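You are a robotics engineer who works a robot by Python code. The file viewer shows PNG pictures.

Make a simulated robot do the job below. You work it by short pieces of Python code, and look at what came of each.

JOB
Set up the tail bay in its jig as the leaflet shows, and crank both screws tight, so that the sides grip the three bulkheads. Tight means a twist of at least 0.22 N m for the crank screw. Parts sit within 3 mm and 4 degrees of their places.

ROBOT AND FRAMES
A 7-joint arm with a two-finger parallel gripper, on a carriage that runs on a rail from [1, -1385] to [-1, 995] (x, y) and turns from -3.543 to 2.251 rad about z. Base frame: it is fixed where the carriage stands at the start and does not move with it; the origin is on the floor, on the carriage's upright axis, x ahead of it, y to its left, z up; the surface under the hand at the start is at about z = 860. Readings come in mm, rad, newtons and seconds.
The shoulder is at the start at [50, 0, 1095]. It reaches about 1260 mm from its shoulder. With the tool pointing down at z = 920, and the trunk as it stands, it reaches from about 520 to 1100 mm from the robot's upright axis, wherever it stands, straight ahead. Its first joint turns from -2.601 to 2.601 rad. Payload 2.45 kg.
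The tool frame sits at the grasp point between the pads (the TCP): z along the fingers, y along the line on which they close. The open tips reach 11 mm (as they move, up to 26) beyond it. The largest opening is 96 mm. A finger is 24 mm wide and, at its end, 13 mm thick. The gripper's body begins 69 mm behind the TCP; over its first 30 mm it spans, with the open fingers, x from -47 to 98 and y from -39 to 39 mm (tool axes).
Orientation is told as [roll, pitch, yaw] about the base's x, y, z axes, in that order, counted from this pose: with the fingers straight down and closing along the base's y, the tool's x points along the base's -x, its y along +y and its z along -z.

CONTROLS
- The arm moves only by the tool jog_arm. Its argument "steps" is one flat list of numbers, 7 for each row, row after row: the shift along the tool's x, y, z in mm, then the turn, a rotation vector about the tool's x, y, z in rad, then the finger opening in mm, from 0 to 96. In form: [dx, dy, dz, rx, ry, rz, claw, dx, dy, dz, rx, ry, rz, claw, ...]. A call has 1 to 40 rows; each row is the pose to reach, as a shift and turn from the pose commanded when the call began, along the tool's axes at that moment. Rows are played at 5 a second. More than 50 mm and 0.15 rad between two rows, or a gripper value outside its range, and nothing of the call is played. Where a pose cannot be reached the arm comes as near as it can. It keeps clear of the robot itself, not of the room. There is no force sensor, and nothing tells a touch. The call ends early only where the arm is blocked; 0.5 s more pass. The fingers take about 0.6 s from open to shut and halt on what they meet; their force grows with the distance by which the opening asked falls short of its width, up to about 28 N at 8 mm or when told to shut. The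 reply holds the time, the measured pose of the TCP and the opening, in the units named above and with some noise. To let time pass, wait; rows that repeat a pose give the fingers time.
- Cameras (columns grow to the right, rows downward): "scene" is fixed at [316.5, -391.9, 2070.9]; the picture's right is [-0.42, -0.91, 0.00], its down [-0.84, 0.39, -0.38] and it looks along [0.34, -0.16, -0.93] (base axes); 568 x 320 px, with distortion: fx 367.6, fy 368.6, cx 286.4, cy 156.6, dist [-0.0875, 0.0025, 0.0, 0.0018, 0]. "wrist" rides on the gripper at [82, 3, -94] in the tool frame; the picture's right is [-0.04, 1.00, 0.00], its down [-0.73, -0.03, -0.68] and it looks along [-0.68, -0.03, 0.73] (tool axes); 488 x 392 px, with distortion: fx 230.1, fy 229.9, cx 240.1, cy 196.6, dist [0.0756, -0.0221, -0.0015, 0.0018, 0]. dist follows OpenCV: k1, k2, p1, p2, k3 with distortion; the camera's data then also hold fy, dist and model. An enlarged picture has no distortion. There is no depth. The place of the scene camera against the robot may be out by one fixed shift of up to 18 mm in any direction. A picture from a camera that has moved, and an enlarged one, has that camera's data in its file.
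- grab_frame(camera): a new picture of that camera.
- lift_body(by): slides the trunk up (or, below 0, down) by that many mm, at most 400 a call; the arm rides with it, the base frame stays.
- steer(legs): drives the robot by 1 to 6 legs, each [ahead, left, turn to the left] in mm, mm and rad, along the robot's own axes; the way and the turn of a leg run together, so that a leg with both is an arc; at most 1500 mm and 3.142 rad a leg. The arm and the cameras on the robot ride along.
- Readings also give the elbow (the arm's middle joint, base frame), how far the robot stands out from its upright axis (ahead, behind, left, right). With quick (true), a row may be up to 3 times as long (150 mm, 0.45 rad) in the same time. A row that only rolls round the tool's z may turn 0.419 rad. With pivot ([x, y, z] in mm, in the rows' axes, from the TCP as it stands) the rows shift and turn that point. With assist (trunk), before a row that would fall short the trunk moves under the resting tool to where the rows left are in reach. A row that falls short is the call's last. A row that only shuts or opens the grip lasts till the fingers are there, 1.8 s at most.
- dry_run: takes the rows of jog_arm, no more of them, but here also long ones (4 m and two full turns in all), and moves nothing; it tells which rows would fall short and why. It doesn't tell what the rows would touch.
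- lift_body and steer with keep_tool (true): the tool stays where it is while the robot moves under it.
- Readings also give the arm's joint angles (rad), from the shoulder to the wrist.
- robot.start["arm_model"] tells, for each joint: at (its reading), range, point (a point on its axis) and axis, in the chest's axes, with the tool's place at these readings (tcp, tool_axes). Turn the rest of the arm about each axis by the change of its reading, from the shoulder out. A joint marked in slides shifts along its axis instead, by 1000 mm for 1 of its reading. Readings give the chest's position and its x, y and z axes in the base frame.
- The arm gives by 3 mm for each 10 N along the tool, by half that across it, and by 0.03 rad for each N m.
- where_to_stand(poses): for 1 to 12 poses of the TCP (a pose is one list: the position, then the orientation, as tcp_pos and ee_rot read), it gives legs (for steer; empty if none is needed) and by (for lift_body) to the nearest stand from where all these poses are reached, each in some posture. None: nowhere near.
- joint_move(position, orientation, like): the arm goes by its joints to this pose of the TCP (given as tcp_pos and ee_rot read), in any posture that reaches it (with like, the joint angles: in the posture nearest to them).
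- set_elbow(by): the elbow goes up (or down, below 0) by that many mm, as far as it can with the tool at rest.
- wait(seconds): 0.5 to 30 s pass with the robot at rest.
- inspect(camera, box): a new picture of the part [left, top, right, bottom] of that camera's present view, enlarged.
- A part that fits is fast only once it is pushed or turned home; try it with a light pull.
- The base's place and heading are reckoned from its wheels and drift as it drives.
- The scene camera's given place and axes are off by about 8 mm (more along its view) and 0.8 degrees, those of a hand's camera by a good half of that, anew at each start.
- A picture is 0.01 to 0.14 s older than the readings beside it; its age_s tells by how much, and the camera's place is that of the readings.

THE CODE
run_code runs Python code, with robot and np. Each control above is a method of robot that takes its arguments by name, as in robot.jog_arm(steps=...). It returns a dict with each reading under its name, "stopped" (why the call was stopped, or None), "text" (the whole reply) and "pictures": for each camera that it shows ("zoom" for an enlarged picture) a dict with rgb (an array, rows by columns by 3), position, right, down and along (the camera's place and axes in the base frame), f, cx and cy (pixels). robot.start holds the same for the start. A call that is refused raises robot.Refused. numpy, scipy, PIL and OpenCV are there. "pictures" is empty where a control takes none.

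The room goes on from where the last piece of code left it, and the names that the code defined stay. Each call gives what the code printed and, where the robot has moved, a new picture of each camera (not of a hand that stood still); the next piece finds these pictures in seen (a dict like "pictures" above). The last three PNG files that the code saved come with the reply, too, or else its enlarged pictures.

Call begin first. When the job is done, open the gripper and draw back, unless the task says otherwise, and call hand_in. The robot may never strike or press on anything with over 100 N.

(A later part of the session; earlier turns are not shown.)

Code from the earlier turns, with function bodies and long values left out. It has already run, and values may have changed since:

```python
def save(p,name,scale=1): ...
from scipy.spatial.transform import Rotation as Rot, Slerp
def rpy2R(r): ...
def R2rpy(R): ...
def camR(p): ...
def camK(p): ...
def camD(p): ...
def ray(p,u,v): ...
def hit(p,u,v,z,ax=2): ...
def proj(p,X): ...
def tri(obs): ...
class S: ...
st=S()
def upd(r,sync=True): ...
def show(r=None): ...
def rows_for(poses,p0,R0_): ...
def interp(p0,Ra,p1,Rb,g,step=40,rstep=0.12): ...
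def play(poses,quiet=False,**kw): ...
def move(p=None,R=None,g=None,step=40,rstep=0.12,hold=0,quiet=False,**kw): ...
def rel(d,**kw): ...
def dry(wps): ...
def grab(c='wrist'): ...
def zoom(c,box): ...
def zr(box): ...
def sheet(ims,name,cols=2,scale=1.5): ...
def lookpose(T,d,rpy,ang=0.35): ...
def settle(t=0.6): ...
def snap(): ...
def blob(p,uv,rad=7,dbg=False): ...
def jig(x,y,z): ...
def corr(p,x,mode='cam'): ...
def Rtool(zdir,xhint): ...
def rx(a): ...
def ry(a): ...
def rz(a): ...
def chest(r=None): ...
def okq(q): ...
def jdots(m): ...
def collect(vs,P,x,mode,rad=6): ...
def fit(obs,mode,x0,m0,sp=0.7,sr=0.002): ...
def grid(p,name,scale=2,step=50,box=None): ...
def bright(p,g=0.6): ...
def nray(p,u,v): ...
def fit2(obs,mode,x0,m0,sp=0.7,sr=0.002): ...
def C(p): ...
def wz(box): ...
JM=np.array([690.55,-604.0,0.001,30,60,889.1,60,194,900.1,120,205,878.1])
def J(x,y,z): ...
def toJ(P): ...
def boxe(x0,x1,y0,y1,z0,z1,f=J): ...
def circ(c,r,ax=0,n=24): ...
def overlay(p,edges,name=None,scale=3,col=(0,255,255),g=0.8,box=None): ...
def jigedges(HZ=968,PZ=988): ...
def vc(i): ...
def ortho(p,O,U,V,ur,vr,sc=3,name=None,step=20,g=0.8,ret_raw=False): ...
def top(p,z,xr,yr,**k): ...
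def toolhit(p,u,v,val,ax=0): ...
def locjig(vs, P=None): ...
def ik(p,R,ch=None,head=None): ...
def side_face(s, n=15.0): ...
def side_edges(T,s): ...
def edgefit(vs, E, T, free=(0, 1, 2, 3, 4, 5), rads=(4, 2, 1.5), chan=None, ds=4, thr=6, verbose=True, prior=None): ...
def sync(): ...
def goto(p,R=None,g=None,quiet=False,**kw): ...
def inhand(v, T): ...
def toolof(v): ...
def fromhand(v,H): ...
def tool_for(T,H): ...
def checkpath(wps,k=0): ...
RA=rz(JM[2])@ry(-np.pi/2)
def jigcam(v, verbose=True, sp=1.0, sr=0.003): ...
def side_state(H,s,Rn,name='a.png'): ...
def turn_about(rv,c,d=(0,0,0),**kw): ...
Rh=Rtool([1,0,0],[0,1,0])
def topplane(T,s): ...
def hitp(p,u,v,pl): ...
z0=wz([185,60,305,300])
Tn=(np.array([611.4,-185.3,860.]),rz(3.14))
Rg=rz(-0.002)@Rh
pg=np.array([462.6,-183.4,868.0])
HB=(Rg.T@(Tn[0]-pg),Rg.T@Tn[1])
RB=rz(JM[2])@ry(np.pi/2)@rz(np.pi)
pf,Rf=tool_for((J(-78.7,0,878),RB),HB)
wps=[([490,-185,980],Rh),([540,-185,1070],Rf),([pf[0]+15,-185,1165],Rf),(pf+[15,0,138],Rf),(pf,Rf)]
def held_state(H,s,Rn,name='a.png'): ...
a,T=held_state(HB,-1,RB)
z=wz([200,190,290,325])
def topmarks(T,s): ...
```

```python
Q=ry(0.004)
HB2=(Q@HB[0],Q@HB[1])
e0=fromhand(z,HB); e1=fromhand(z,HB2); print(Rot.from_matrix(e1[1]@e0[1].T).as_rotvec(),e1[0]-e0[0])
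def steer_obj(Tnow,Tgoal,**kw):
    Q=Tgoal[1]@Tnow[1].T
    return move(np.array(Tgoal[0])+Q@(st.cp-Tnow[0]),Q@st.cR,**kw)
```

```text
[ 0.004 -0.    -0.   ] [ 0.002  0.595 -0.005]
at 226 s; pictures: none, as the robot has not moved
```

```python
Q=ry(-0.004); HB=(Q@HB[0],Q@HB[1])
steer_obj(fromhand(a,HB),(J(-79.7,0,906),RB),step=4,quiet=True)
a,T=held_state(HB,-1,RB,None)
steer_obj(T,(J(-79.7,0,904),RB),step=4,quiet=True)
rel([0,0,-12],step=2,quiet=True)
a,T=held_state(HB,-1,RB,None)
z=wz([200,190,290,325]); overlay(z,topmarks(fromhand(z,HB),-1),'a.png',3,box=(150,0,340,392));
save(zoom('scene',[225,120,385,240]),'b.png',2)
```

```text
dots [0, 2, 6] max 0.03 shift [-0.08 -0.14  0.5 ] [-1.6 -0.3  1.2]
side in jig [-78.93   2.39 905.04] rot err [ 0.002 -0.008  0.004]
t 227.8 p [618.4, -600.5, 1054.4] rot [0.007, 0.007, -1.565] w 15.8 q [0.929, 1.641, 0.258, 0.258, 0.009, -1.641, 0.618] stop None err [-0.2  0.5  0.3] [ 0.004 -0.001 -0.   ]
dots [2, 6] max 0.04 shift [ 0.2  -0.01  0.15] [ 0.1 -0.4  1.3]
side in jig [-80.76  -1.   892.2 ] rot err [-0.004  0.006 -0.005]
t 230.6 p [618.6, -603.4, 1040.7] rot [-0.007, -0.001, -1.575] w 15.8 q [0.929, 1.628, 0.258, 0.258, -0.003, -1.632, 0.627] stop None err [-0.4 -0.2 -0.3] [-0.003  0.005 -0.006]
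at 231 s; pictures: scene, wrist, a.png, b.png
```

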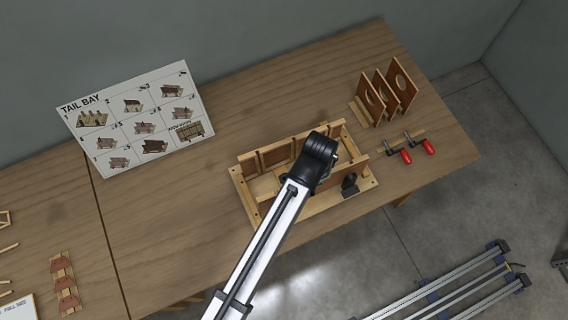

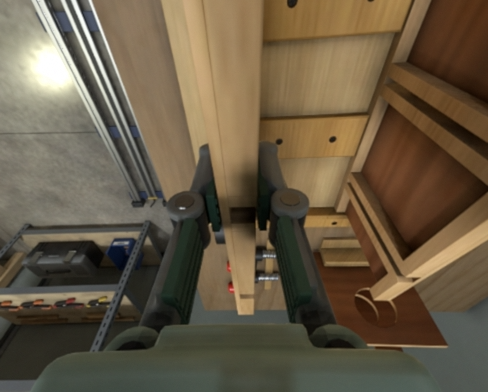

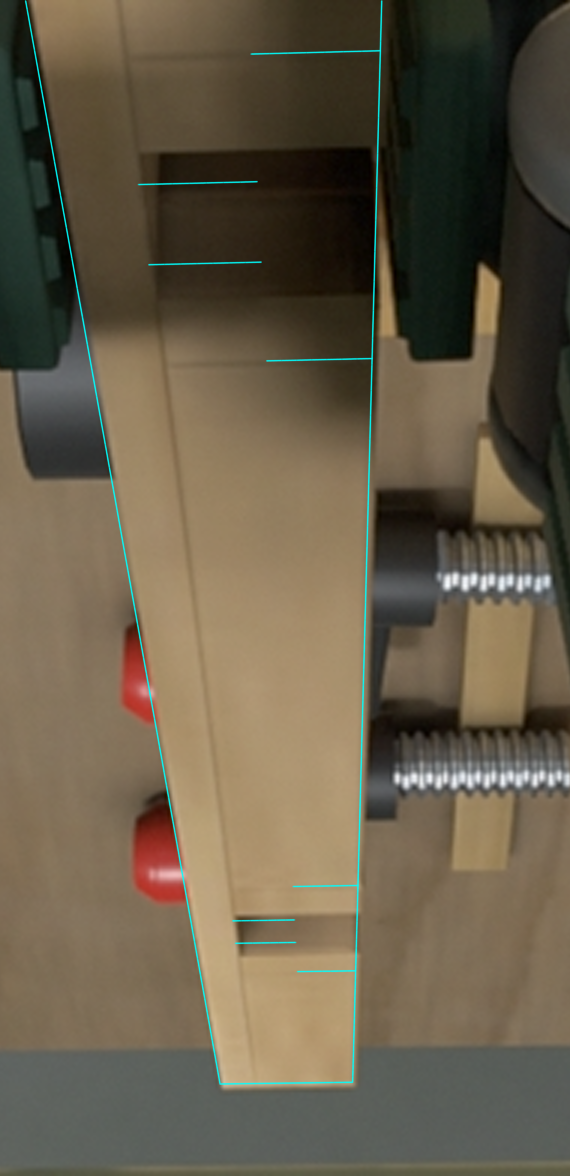

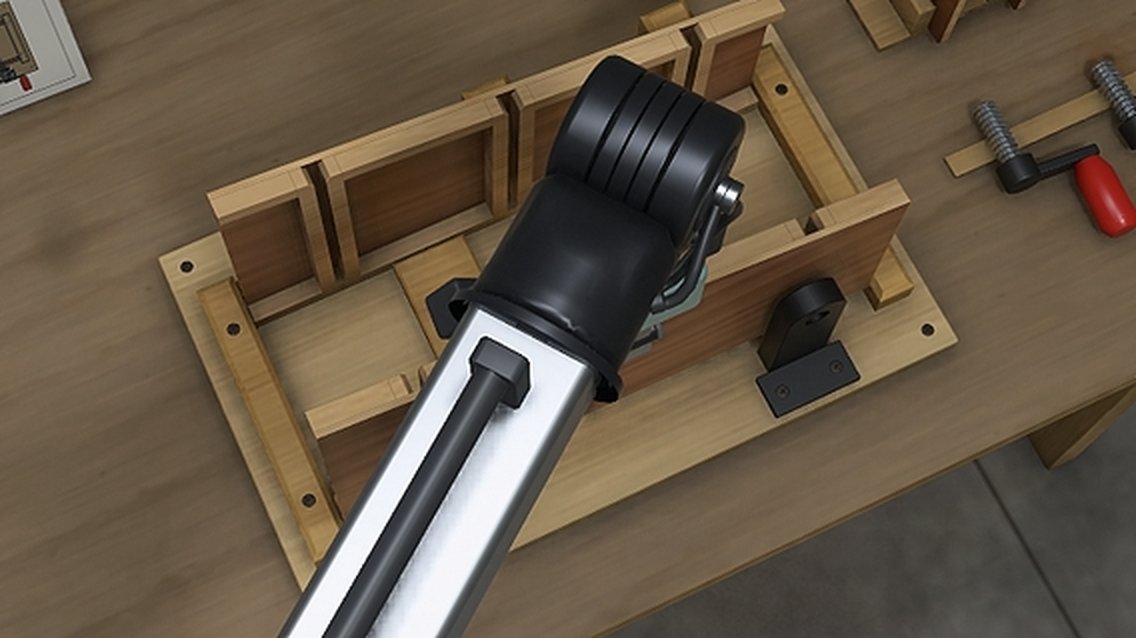

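```python
turn_about([0.002,-0.003,0.0025],T[0],d=[0.3,0.3,0],quiet=True)
rel([0,0,-11],step=2,quiet=True)
a,T=held_state(HB,-1,RB,None)
```

```text
dots [0, 2, 6] max 0.2 shift [ 0.03 -0.48  0.74] [ 0.8 -0.8  1. ]
side in jig [-80.9   -0.02 881.9 ] rot err [0.005 0.001 0.005]
t 233.3 p [617.4, -603.5, 1030.7] rot [0.0, 0.007, -1.565] w 15.8 q [0.93, 1.616, 0.26, 0.26, 0.003, -1.623, 0.616] stop None err [-1.5 -0.3  0.7] [0.003 0.001 0.002]
at 233 s; pictures: scene, wrist
```

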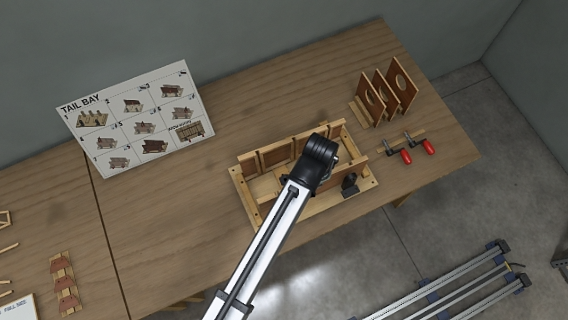

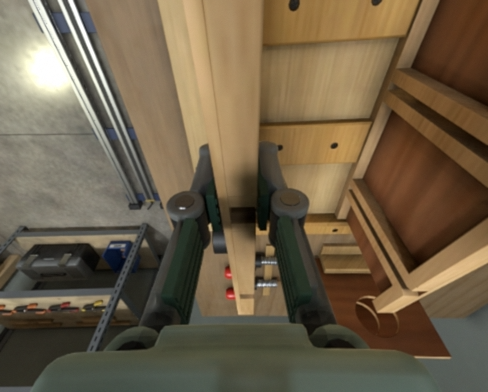

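```python
rel([0.6,0,-2.5],step=1.3,quiet=True)
a,T=held_state(HB,-1,RB,None)
rel([0,0,-1.8],step=1,quiet=True)
a,T=held_state(HB,-1,RB,None)
z=wz([200,190,290,325]); overlay(z,topmarks(fromhand(z,HB),-1),'a.png',3,box=(150,0,340,392));
```

```text
dots [2, 6] max 0.03 shift [-0.12 -0.51 -0.15] [ 0.2 -1.2  0.4]
side in jig [-79.52  -0.18 878.39] rot err [0.002 0.001 0.004]
t 234.7 p [619.6, -602.7, 1027.0] rot [0.0, 0.005, -1.565] w 15.8 q [0.929, 1.614, 0.26, 0.258, 0.003, -1.621, 0.616] stop None err [ 0.1  0.5 -0.5] [0.001 0.001 0.002]
dots [0, 2, 6] max 0.38 shift [-0.75 -0.63  1.62] [-0.1 -0.2 -0.4]
side in jig [-80.45  -0.13 878.52] rot err [0.001 0.002 0.006]
t 236.0 p [618.7, -602.0, 1024.9] rot [-0.003, 0.005, -1.563] w 15.8 q [0.929, 1.613, 0.258, 0.258, 0.002, -1.616, 0.616] stop None err [-0.8  1.2 -0.8] [0.001 0.004 0.004]
at 236 s; pictures: scene, wrist, a.png
```

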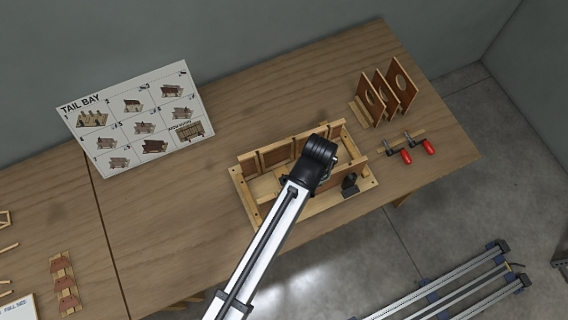

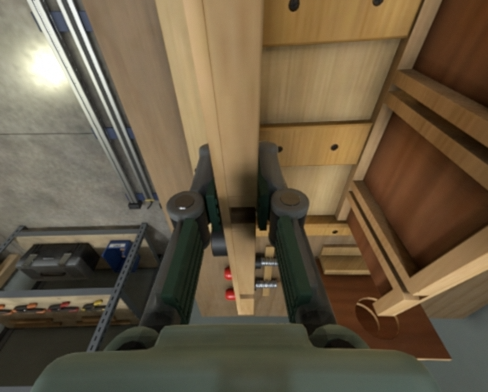

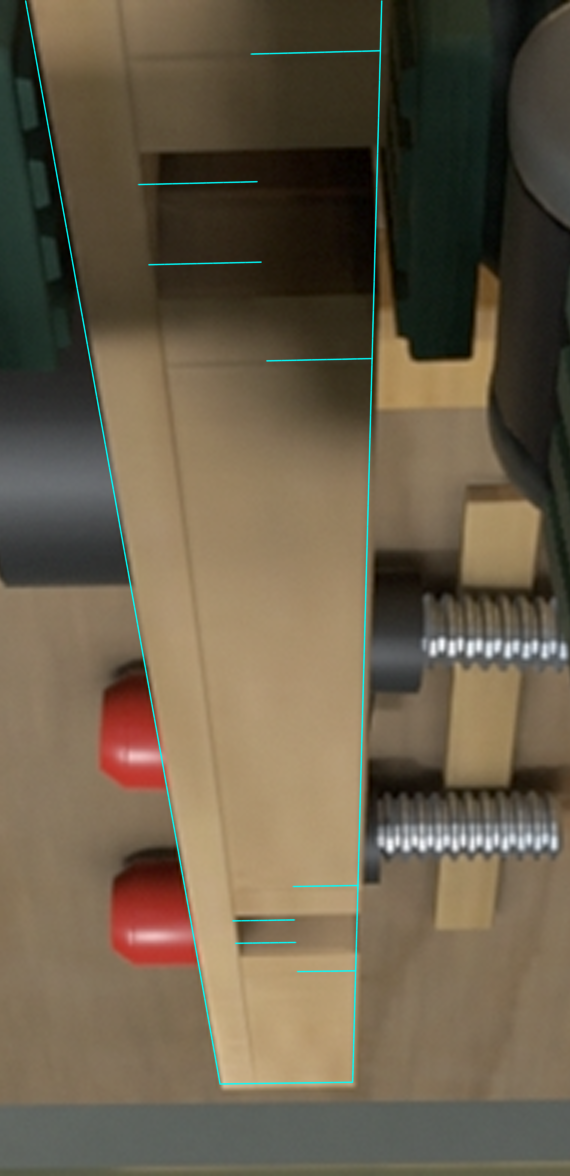

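```python
def dotsuv(v,js=(2,3,6)):
    return {j:blob(v,proj(v,jdots(JM)[j])[0],4) for j in js}
a1=C(snap()); print(dotsuv(a1,(2,6)))
rel([0,0,-1.0],quiet=True); a2=C(snap()); print(dotsuv(a2,(2,6))); show()
b=dict(a1); b['position']=a1['position']+[0,0,-1]; print('expected',proj(b,jdots(JM)[[2,6]])-proj(a1,jdots(JM)[[2,6]]))
```

```text
{2: array([333.956, 146.847]), 6: array([334.647, 231.602])}
{2: array([333.99 , 146.823]), 6: array([334.629, 231.533])}
t 237.5 p [618.6, -602.1, 1024.8] rot [-0.001, 0.005, -1.563] w 15.8 q [0.929, 1.613, 0.258, 0.258, 0.002, -1.616, 0.616] stop None err [-0.9  1.1  0.1] [0.001 0.002 0.004]
expected [[0.267 0.482]
 [0.212 0.55 ]]
at 238 s; pictures: scene, wrist
```

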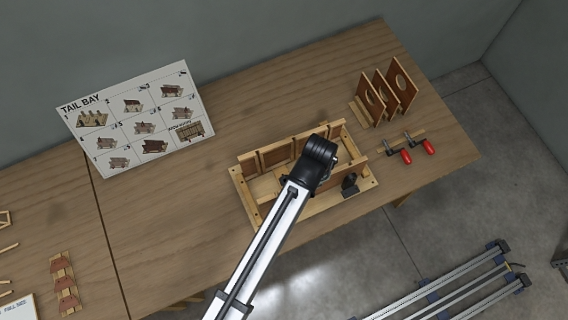

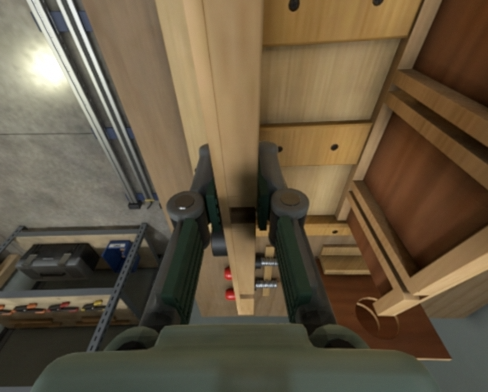

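```python
rel([0,0,1.0],quiet=True)
move(g=19.5,hold=3,quiet=True); settle(0.5); move(g=28,hold=2,quiet=True); move(g=50,hold=2,quiet=True)
rel([0,0,60],step=10,quiet=True)
move([690,-560,1140],g=96,step=25); a=jigcam(C(snap()))
def side_face(s,n=16.):
    E=[]; H=lambda v:165+s*v*50/360
    def e(a,b,d): E.append((np.array([*a,n]),np.array([*b,n]),np.array([*d,0.])))
    e((0,-176),(0,176),(1,0)); e((2,180),(10,180),(0,-1)); e((2,-180),(10,-180),(0,1))
    for v0,v1 in((-176,-137),(-103,-17),(17,103),(137,176)):
        e((12,v0),(12,v1),(-1,0)); e((H(v0),v0),(H(v1),v1),(-1,0)); e((H(v0)-12,v0),(H(v1)-12,v1),(1,0))
    for c in(-120,0,120):
        for o,d in((-13.6,1),(-3.6,-1),(3.6,1),(13.6,-1)): e((16,c+o),(H(c)-18,c+o),(0,d))
    return E
TAf=(J(78.7,0,878),RA); TBf=(J(-80,0,878),RB)
overlay(a,topmarks(TAf,1)+topmarks(TBf,-1)+[(J(x,-180,890),J(x,180,890)) for x in(62.7,-64)],'a.png',2.5);
```

```text
t 244.7 p [688.8, -560.9, 1140.5] rot [0.0, 0.002, -1.571] w 96.0 q [0.846, 1.726, 0.269, 0.269, 0.002, -1.73, 0.707] stop None err [-1.2 -0.9  0.5] [-0.002  0.001 -0.004]
dots [0, 1, 2, 3, 4, 6] max 0.12 shift [-0.26  0.56  0.72] [-0.  -1.7  1.2]
at 245 s; pictures: scene, wrist, a.png
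```

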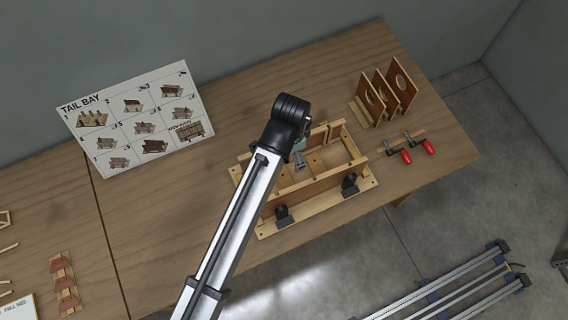

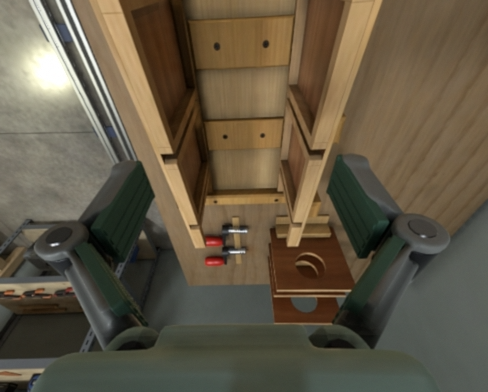

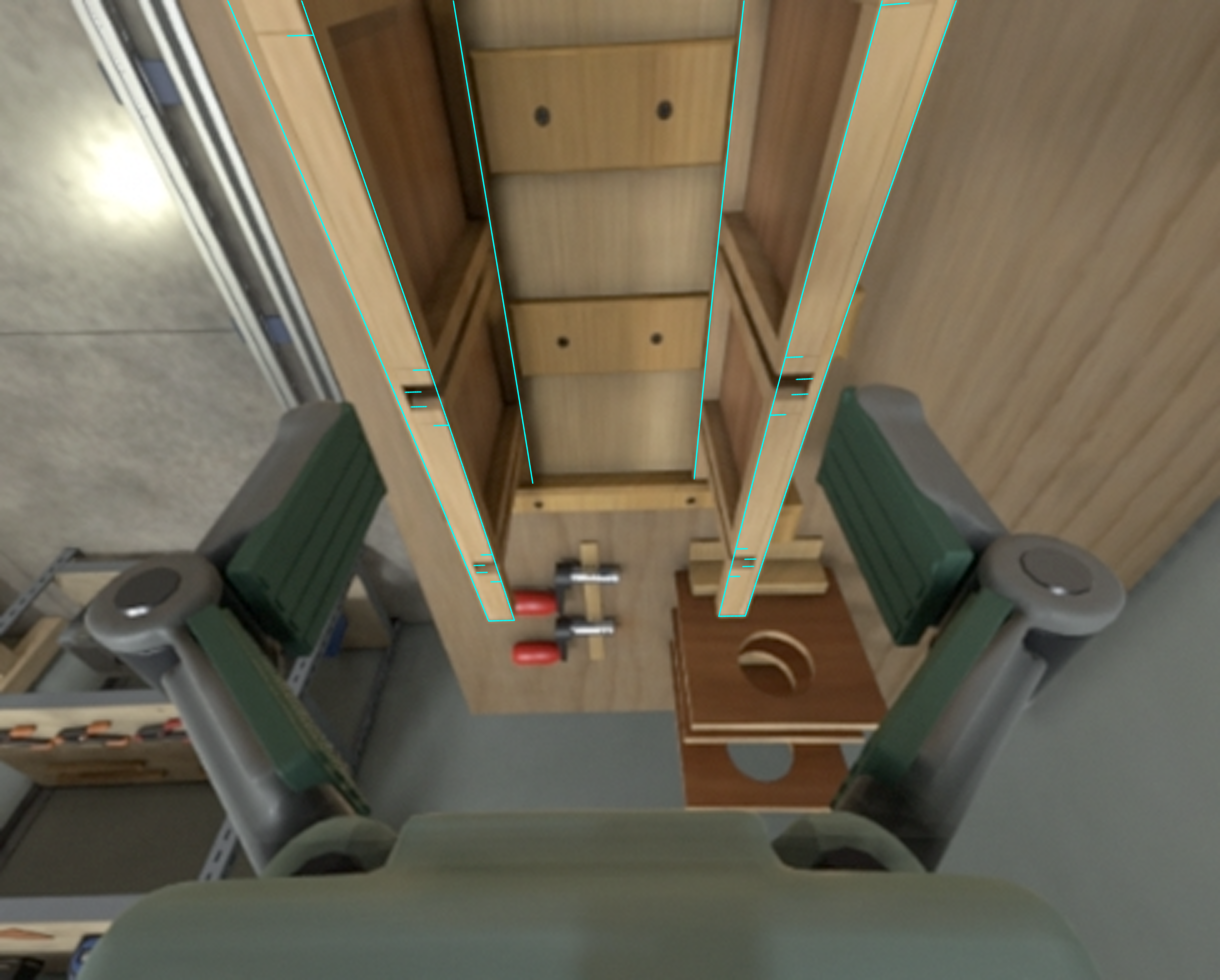

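```python
move([690,-600,1170],[0,0,-0.8],quiet=True)
r=robot.steer(legs=[[0,-980,0]],keep_tool=True); print(r['text']); upd(r)
bv=[]
for p,rpy in (([740,-1020,1150],[0,0,0]),([790,-960,1140],[0,0,-1.57]),([640,-1020,1080],[0,-0.3,0]),([790,-1080,1150],[0,0,1.57])):
    print(ik(p,rpy2R(rpy))[0])
    r=move(p,rpy,quiet=True)
    if r['stopped']: break
    bv.append(C(snap()))
sheet(bv,'a.png',2,1.6)
```

```text
t: 267.0
tcp_pos: [689.7, -596.8, 1168.9]
ee_rot: [0.0, 0.005, -0.801]
gripper_width: 96.0
joint angles: [-0.309, 1.84, 0.117, 0.117, 0.003, -1.841, 1.093]
elbow: [599.1, -625.0, 1358.6]
trunk travel left (down, up): [-707.0, 3.0]
robot x, y, heading: [-1.6, -788.9, -0.016]
stands out: [739.0, 267.0, 1996.0, 808.0]
chest position: [0.1, -789.5, 1201.9]
chest axes: [[0.9999, -0.0171, 0.0], [0.0171, 0.9999, -0.0001], [0.0, 0.0001, 1.0]]
[  0.304   1.794 745.543  -0.     -1.794  -0.321]
[  0.208   1.772 774.687  -0.     -1.772   1.345]
[  0.394   1.718 580.037   0.119  -1.443  -0.41 ]
[  0.356   1.775 811.398  -0.     -1.775  -1.943]
at 282 s; pictures: scene, wrist, a.png
```

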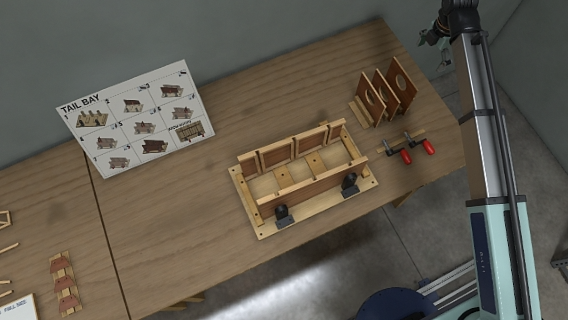

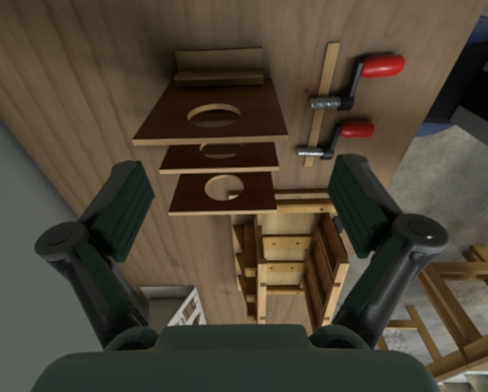

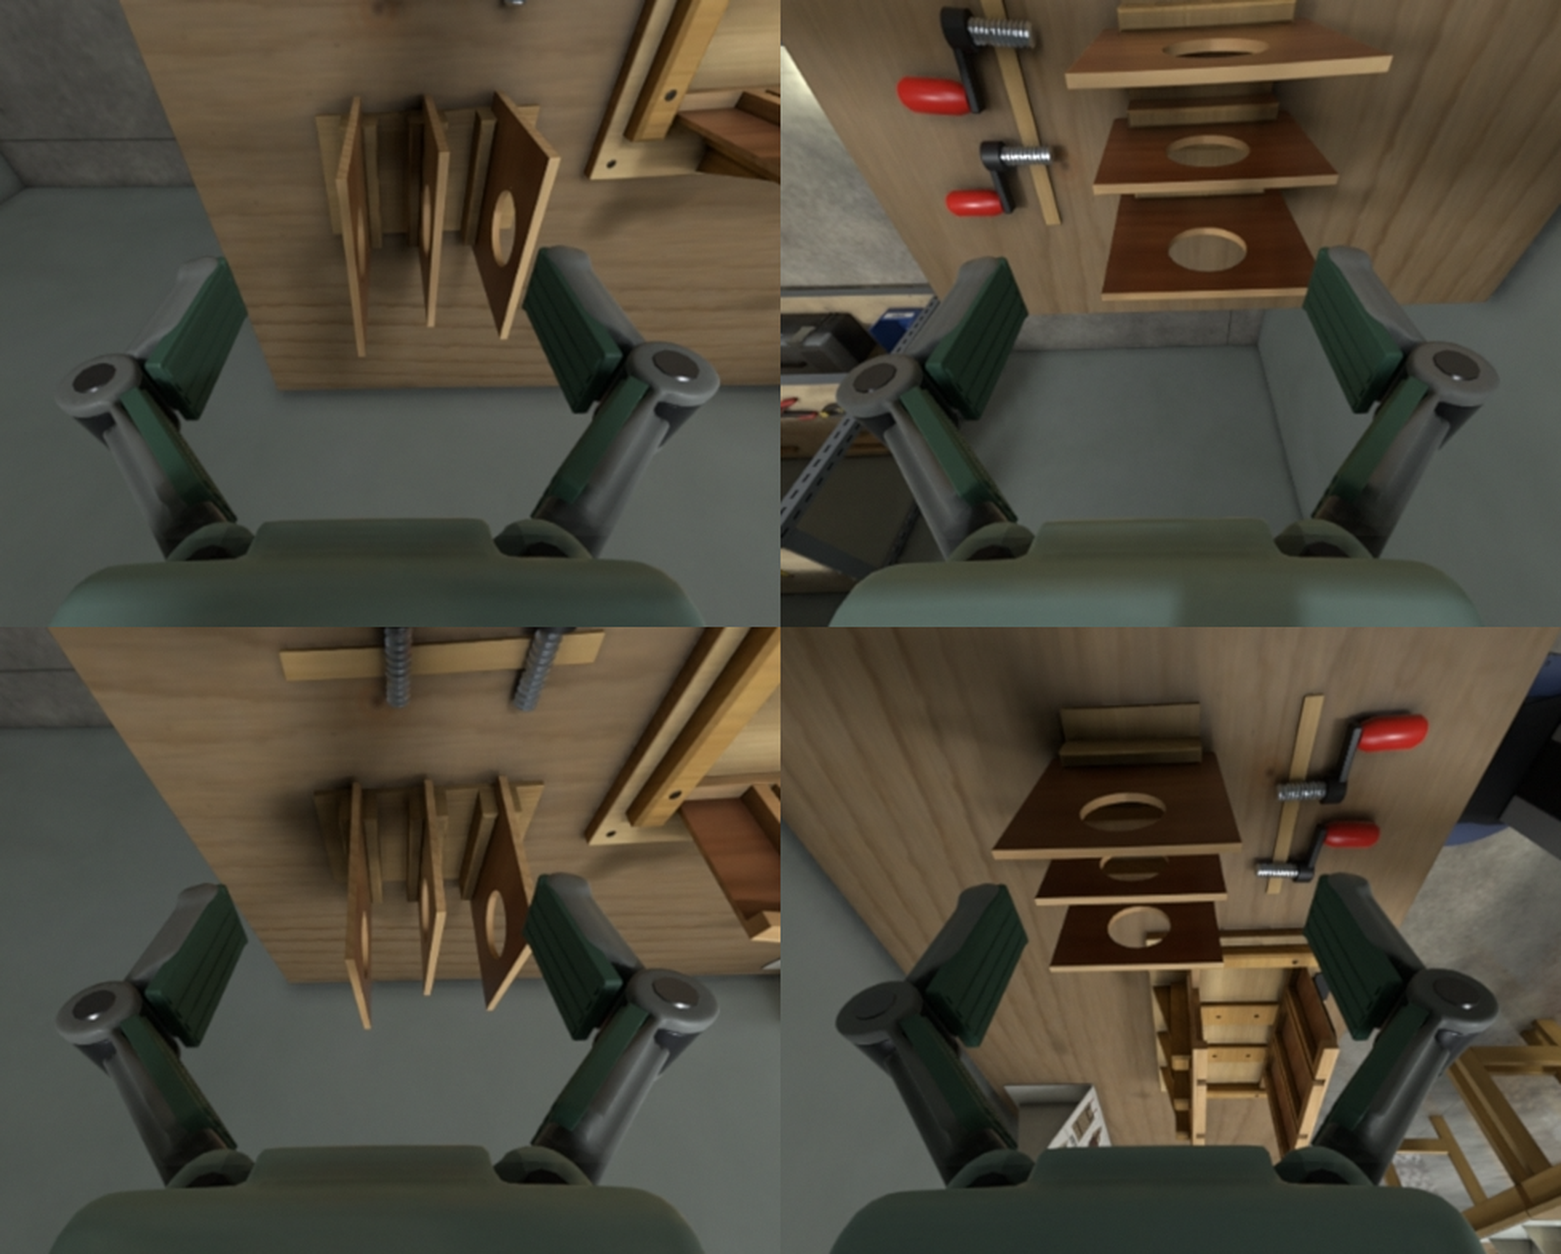

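```python
def sp(k,u,v): return (bv[k],(u+.5)/1.6-.5-488*(k%2),(v+.5)/1.6-.5-392*(k//2))
cor={1:(tri([sp(0,342,179),sp(3,1241,846),sp(1,1102,296)]),tri([sp(0,361,355),sp(3,993,854)])),
2:(tri([sp(0,443,152),sp(1,1095,188),sp(3,1226,896)]),tri([sp(0,431,325),sp(1,1337,178),sp(3,1035,901)])),
3:(tri([sp(0,553,157),sp(1,1067,80),sp(3,1222,964)]),tri([sp(0,504,337),sp(1,1390,63),sp(3,1050,968)]))}
for k,(a,b) in cor.items(): print(k,a,b,np.linalg.norm(a[0]-b[0]))
def bk_face(W,t=6.):
    E=[]
    for s in(-1,1):
        E.append((np.array([-W/2+2,s*t/2,0]),np.array([W/2-2,s*t/2,0]),np.array([0,-s,0.])))
        E.append((np.array([s*W/2,-t/2+1,0]),np.array([s*W/2,t/2-1,0]),np.array([-s,0,0.])))
    return E
def bk_edges(T,W,H,t=6.): return boxe(-W/2,W/2,-t/2,t/2,-H,0,f=lambda x,y,z:T[0]+T[1]@[x,y,z])
BK={}
for k,(a,b) in cor.items():
    d=b[0]-a[0]; BK[k]=edgefit(bv,bk_face(149),((a[0]+b[0])/2,rz(np.arctan2(d[1],d[0]))),free=(0,1,2,4,5),rads=(2,1.5))
E=sum([bk_edges(BK[k],149,BK[k][0][2]-868) for k in BK],[])
sheet([overlay(bv[0],E,None,4,box=(170,40,370,240)),overlay(bv[1],E,None,4,box=(165,0,395,200)),overlay(bv[2],E,None,4,box=(170,70,370,270)),overlay(bv[3],E,None,4,box=(110,30,330,230))],'a.png',2,1)
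```

```text
1 (array([  746.44 , -1043.912,  1035.404]), [0.7489129991603191, 0.360134973165382, 0.6450005463995132]) (array([  896.342, -1043.804,  1035.042]), [0.689332138884444, 0.6893321388843802]) 149.90233013464638
2 (array([ 746.723, -984.069, 1002.13 ]), [0.6806330905890151, 0.8512057746089753, 0.5237308698032045]) (array([ 896.266, -983.435, 1001.84 ]), [1.1154351834787972, 0.6961928483287206, 0.7456814985296049]) 149.54472001891378
3 (array([ 746.579, -924.301, 1018.645]), [0.7955965217206961, 0.34413319124673375, 0.7834089518032327]) (array([ 896.006, -923.534, 1018.586]), [1.450698619254251, 1.1775900304582423, 0.35095645381672985]) 149.4289391639146
fit n 289 med 0.17 p [  821.17 -1043.78  1037.05] rv [-0.     0.     0.001] d [-0.22  0.08  1.82  0.06 -0.02]
fit n 290 med 0.14 p [ 820.78 -983.91 1004.13] rv [-0.     0.001  0.001] d [-0.72 -0.15  2.14  0.15 -0.61]
fit n 292 med 0.12 p [ 821.24 -924.34 1021.14] rv [-0.     0.002  0.002] d [-0.05 -0.43  2.52  0.35 -0.66]
at 282 s; pictures: a.png
```

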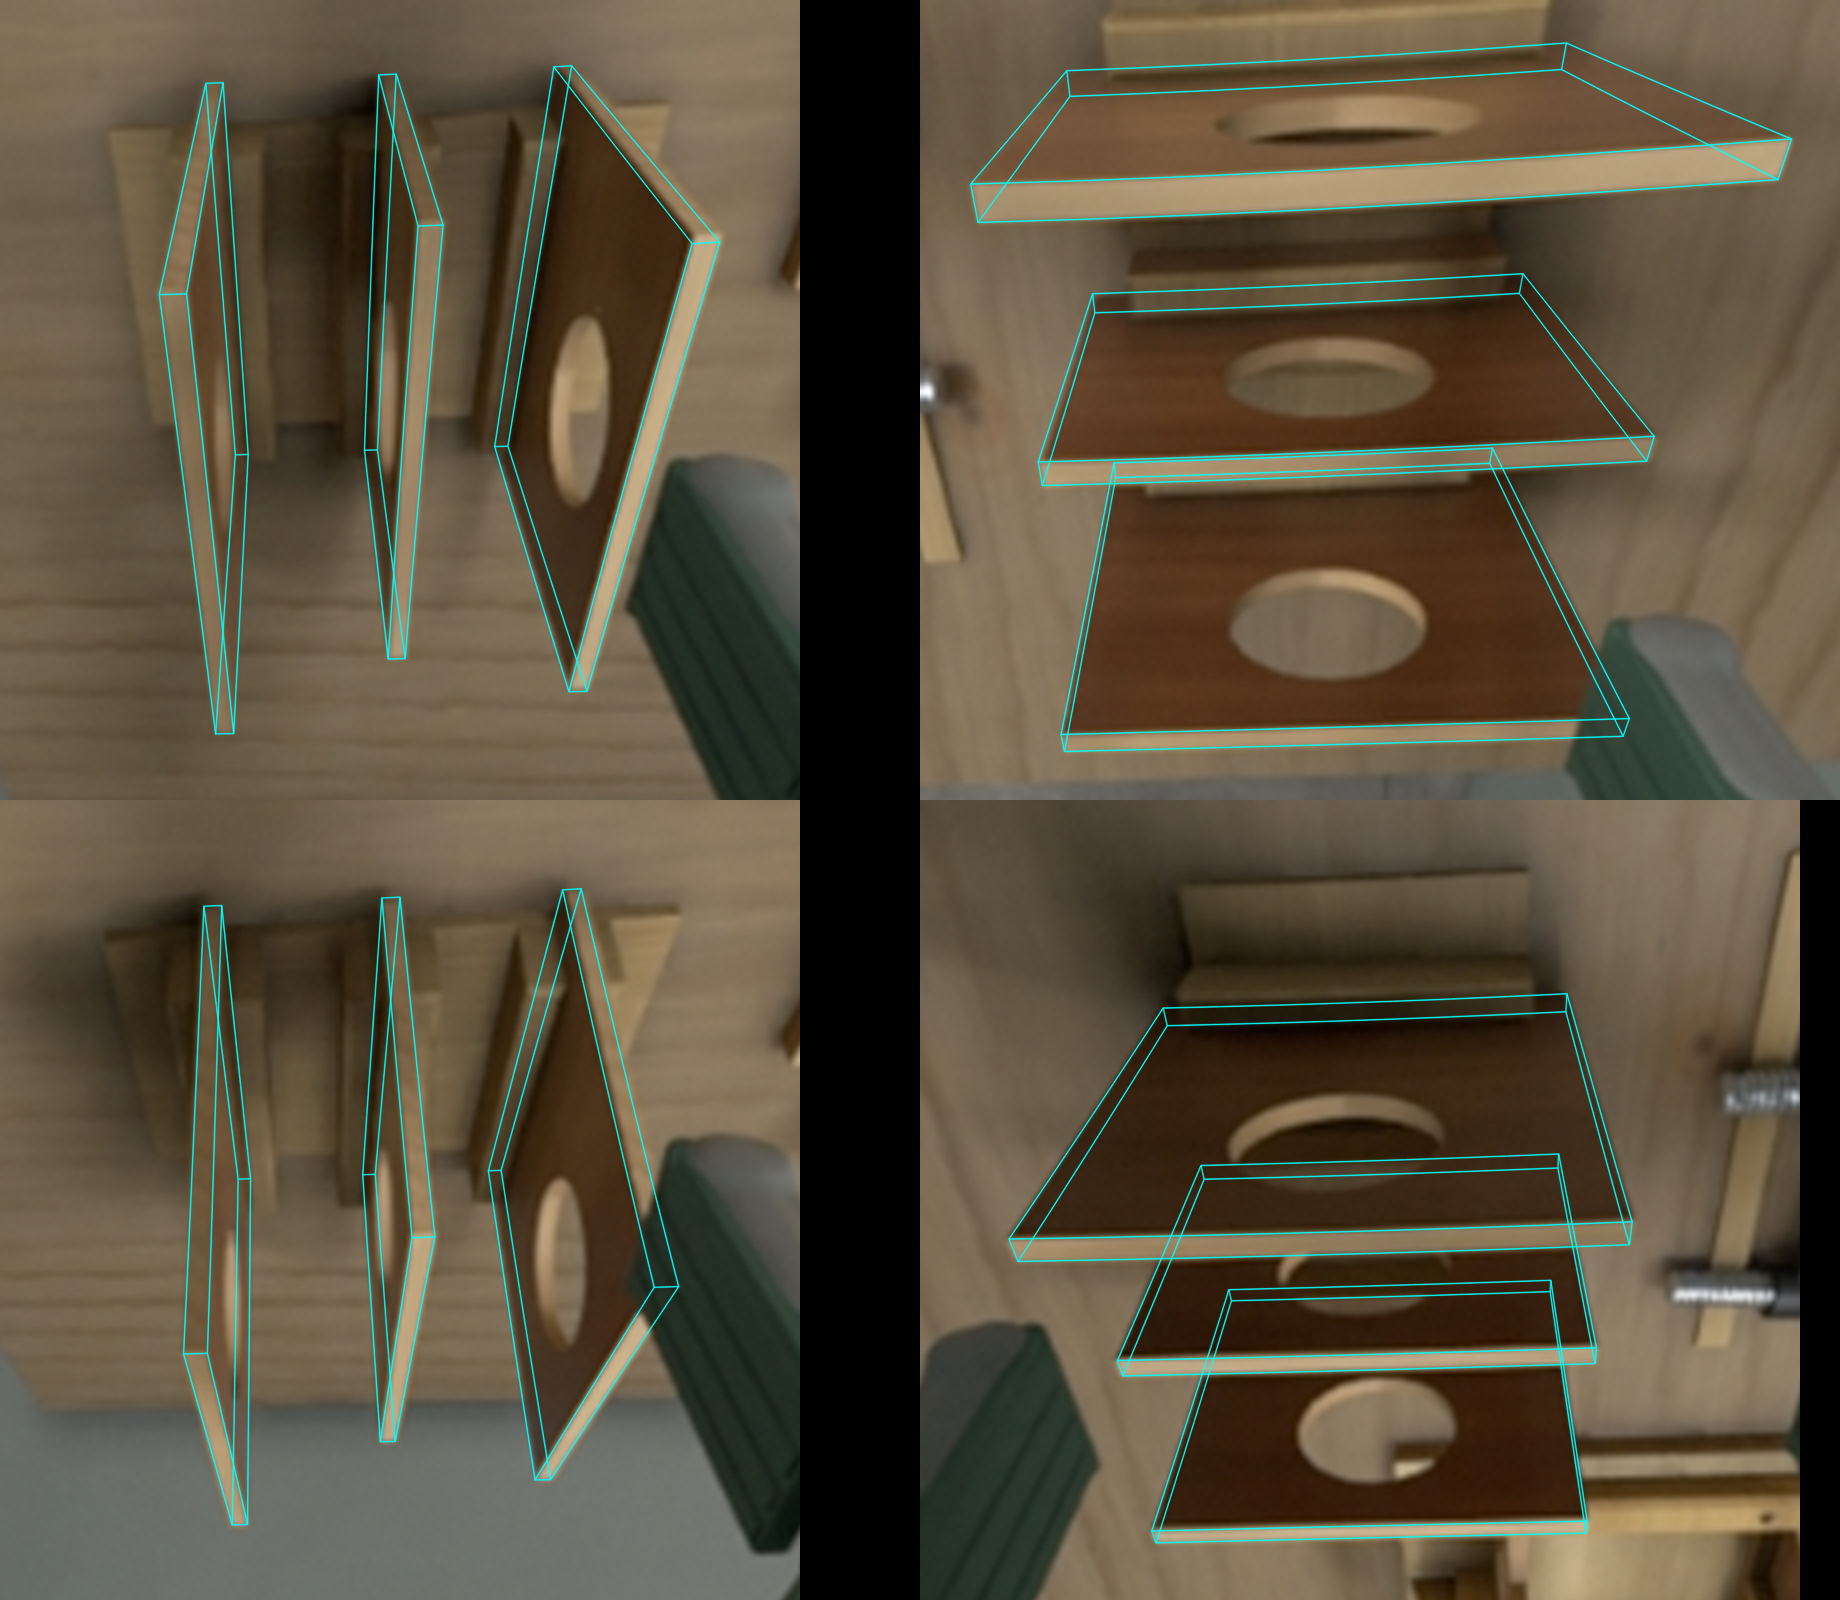

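```python
move([760,-900,1170],[0,0,0],quiet=True)
jv=[]
move([690,-500,1150],[0,0,-1.57],quiet=True); jv.append(jigcam(C(snap())))
move([690,-620,1130],[0,0,-1.57],quiet=True); jv.append(jigcam(C(snap())))
move([690,-640,1150],[0,0,0],quiet=True)
move([690,-660,1150],[0,0,1.57],quiet=True); jv.append(jigcam(C(snap())))
move([690,-560,1150],[0,0,1.57],quiet=True); jv.append(jigcam(C(snap())))
def toprect(v,sc=6,xr=(-90,90),yr=(-190,190),step=10):
    return ortho(v,J(0,0,878+165),rz(JM[2])@[1,0,0],rz(JM[2])@[0,1,50/360],xr,yr,sc=sc,step=step)
sheet([toprect(jv[0],yr=(60,190),sc=5),toprect(jv[1],yr=(-150,20),sc=5),toprect(jv[2],yr=(-130,40),sc=5),toprect(jv[3],yr=(-20,150),sc=5)],'a.png',2,1)
```

```text
dots [0, 1, 2, 3, 4, 6] max 0.11 shift [0.39 0.84 1.03] [-1.1  0.8  1.4]
dots [0, 2, 4, 6] max 0.1 shift [-0.21 -0.3  -0.11] [-1.1 -0.   1.7]
dots [0, 1, 2, 3, 5, 7] max 0.13 shift [-0.15 -0.55  0.67] [ 0.1 -1.   1.3]
dots [1, 3, 5, 7] max 0.08 shift [-0.33 -0.43  0.5 ] [ 0.   1.3 -0.5]
at 300 s; pictures: scene, wrist, a.png
```

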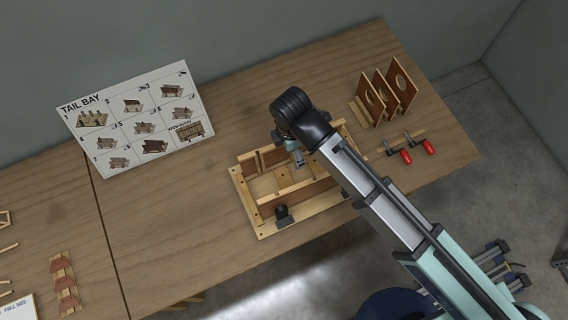

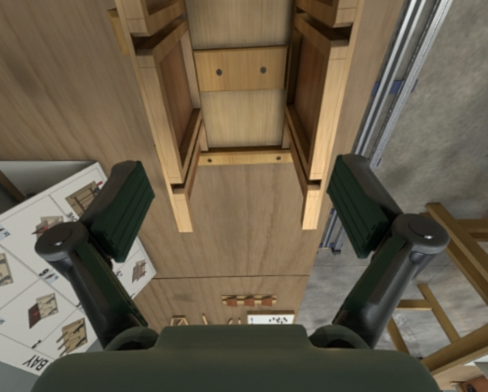

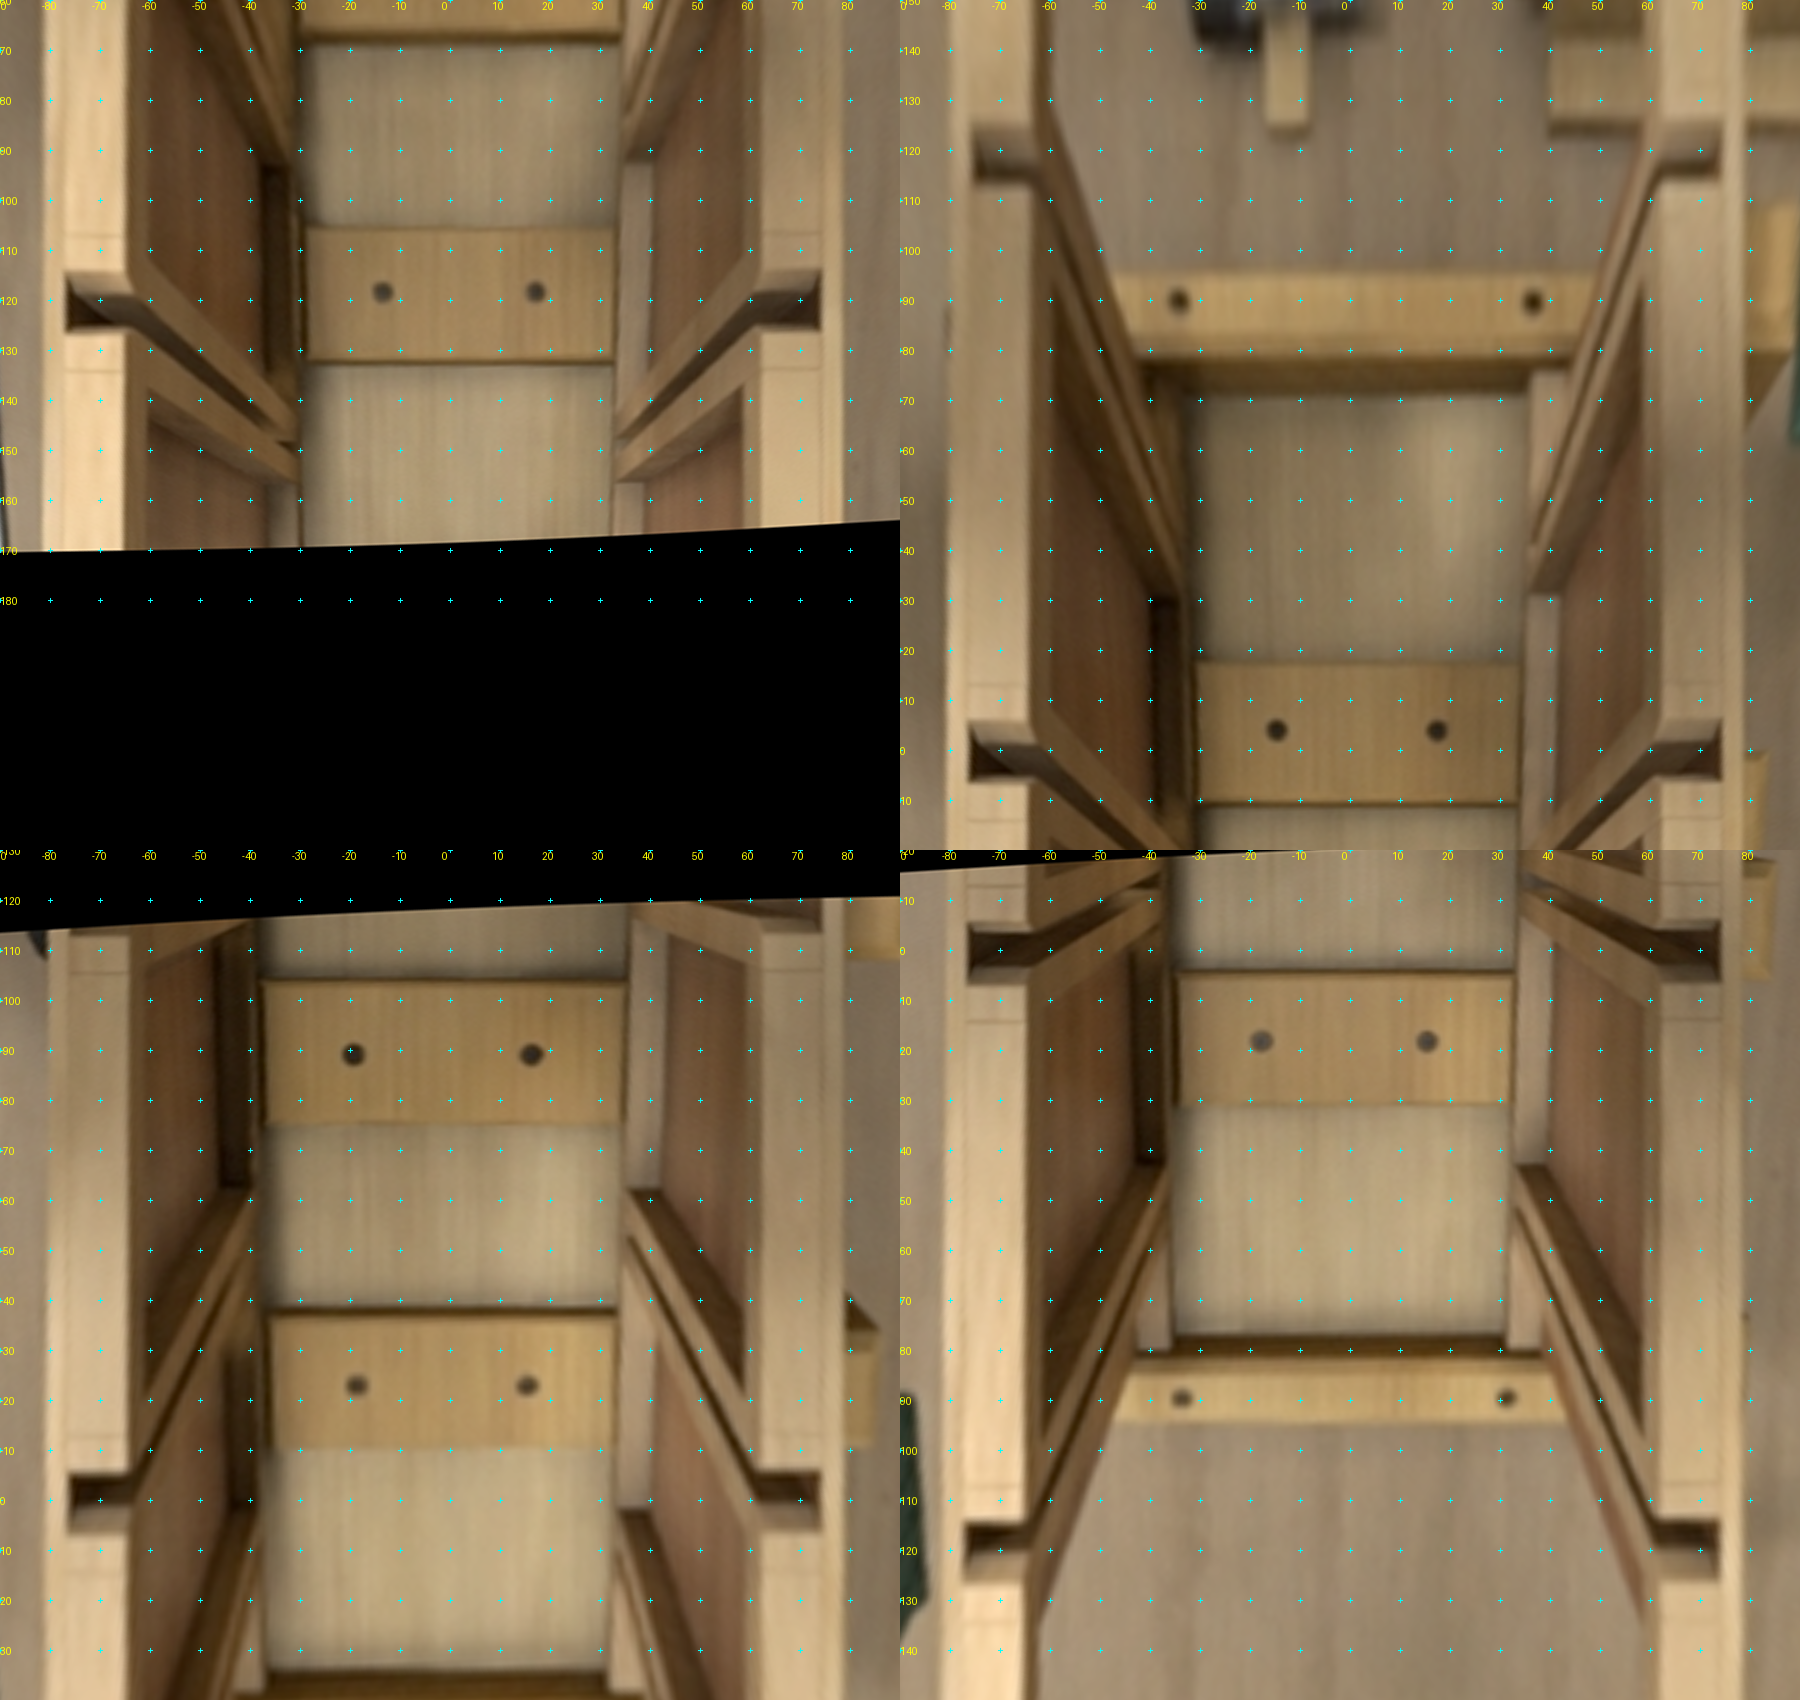

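```python
BH={1:169.67,2:136.33,3:153.0}; BW=149.2
def bk_approach(k):
    T=BK[k]; p=T[0]+[-11,0,-15]
    move([p[0],p[1],1170],[0,0,0],g=30,quiet=True) if st.cp[2]>1140 else None
    move(p+[0,0,60],step=25,quiet=True); move(p,step=10,quiet=True); a=C(snap()); show()
    return a
move([700,-640,1170],[0,0,0],quiet=True)
a=bk_approach(1)
overlay(a,bk_edges(BK[1],BW,BH[1]),'a.png',3);
```

```text
t 309.8 p [811.1, -1043.8, 1023.0] rot [-0.003, 0.0, 0.003] w 29.4 q [0.305, 1.618, 0.171, 0.171, -0.003, -1.618, -0.325] stop None err [ 0.9 -0.   1. ] [-0.003 -0.     0.003]
at 310 s; pictures: scene, wrist, a.png
```

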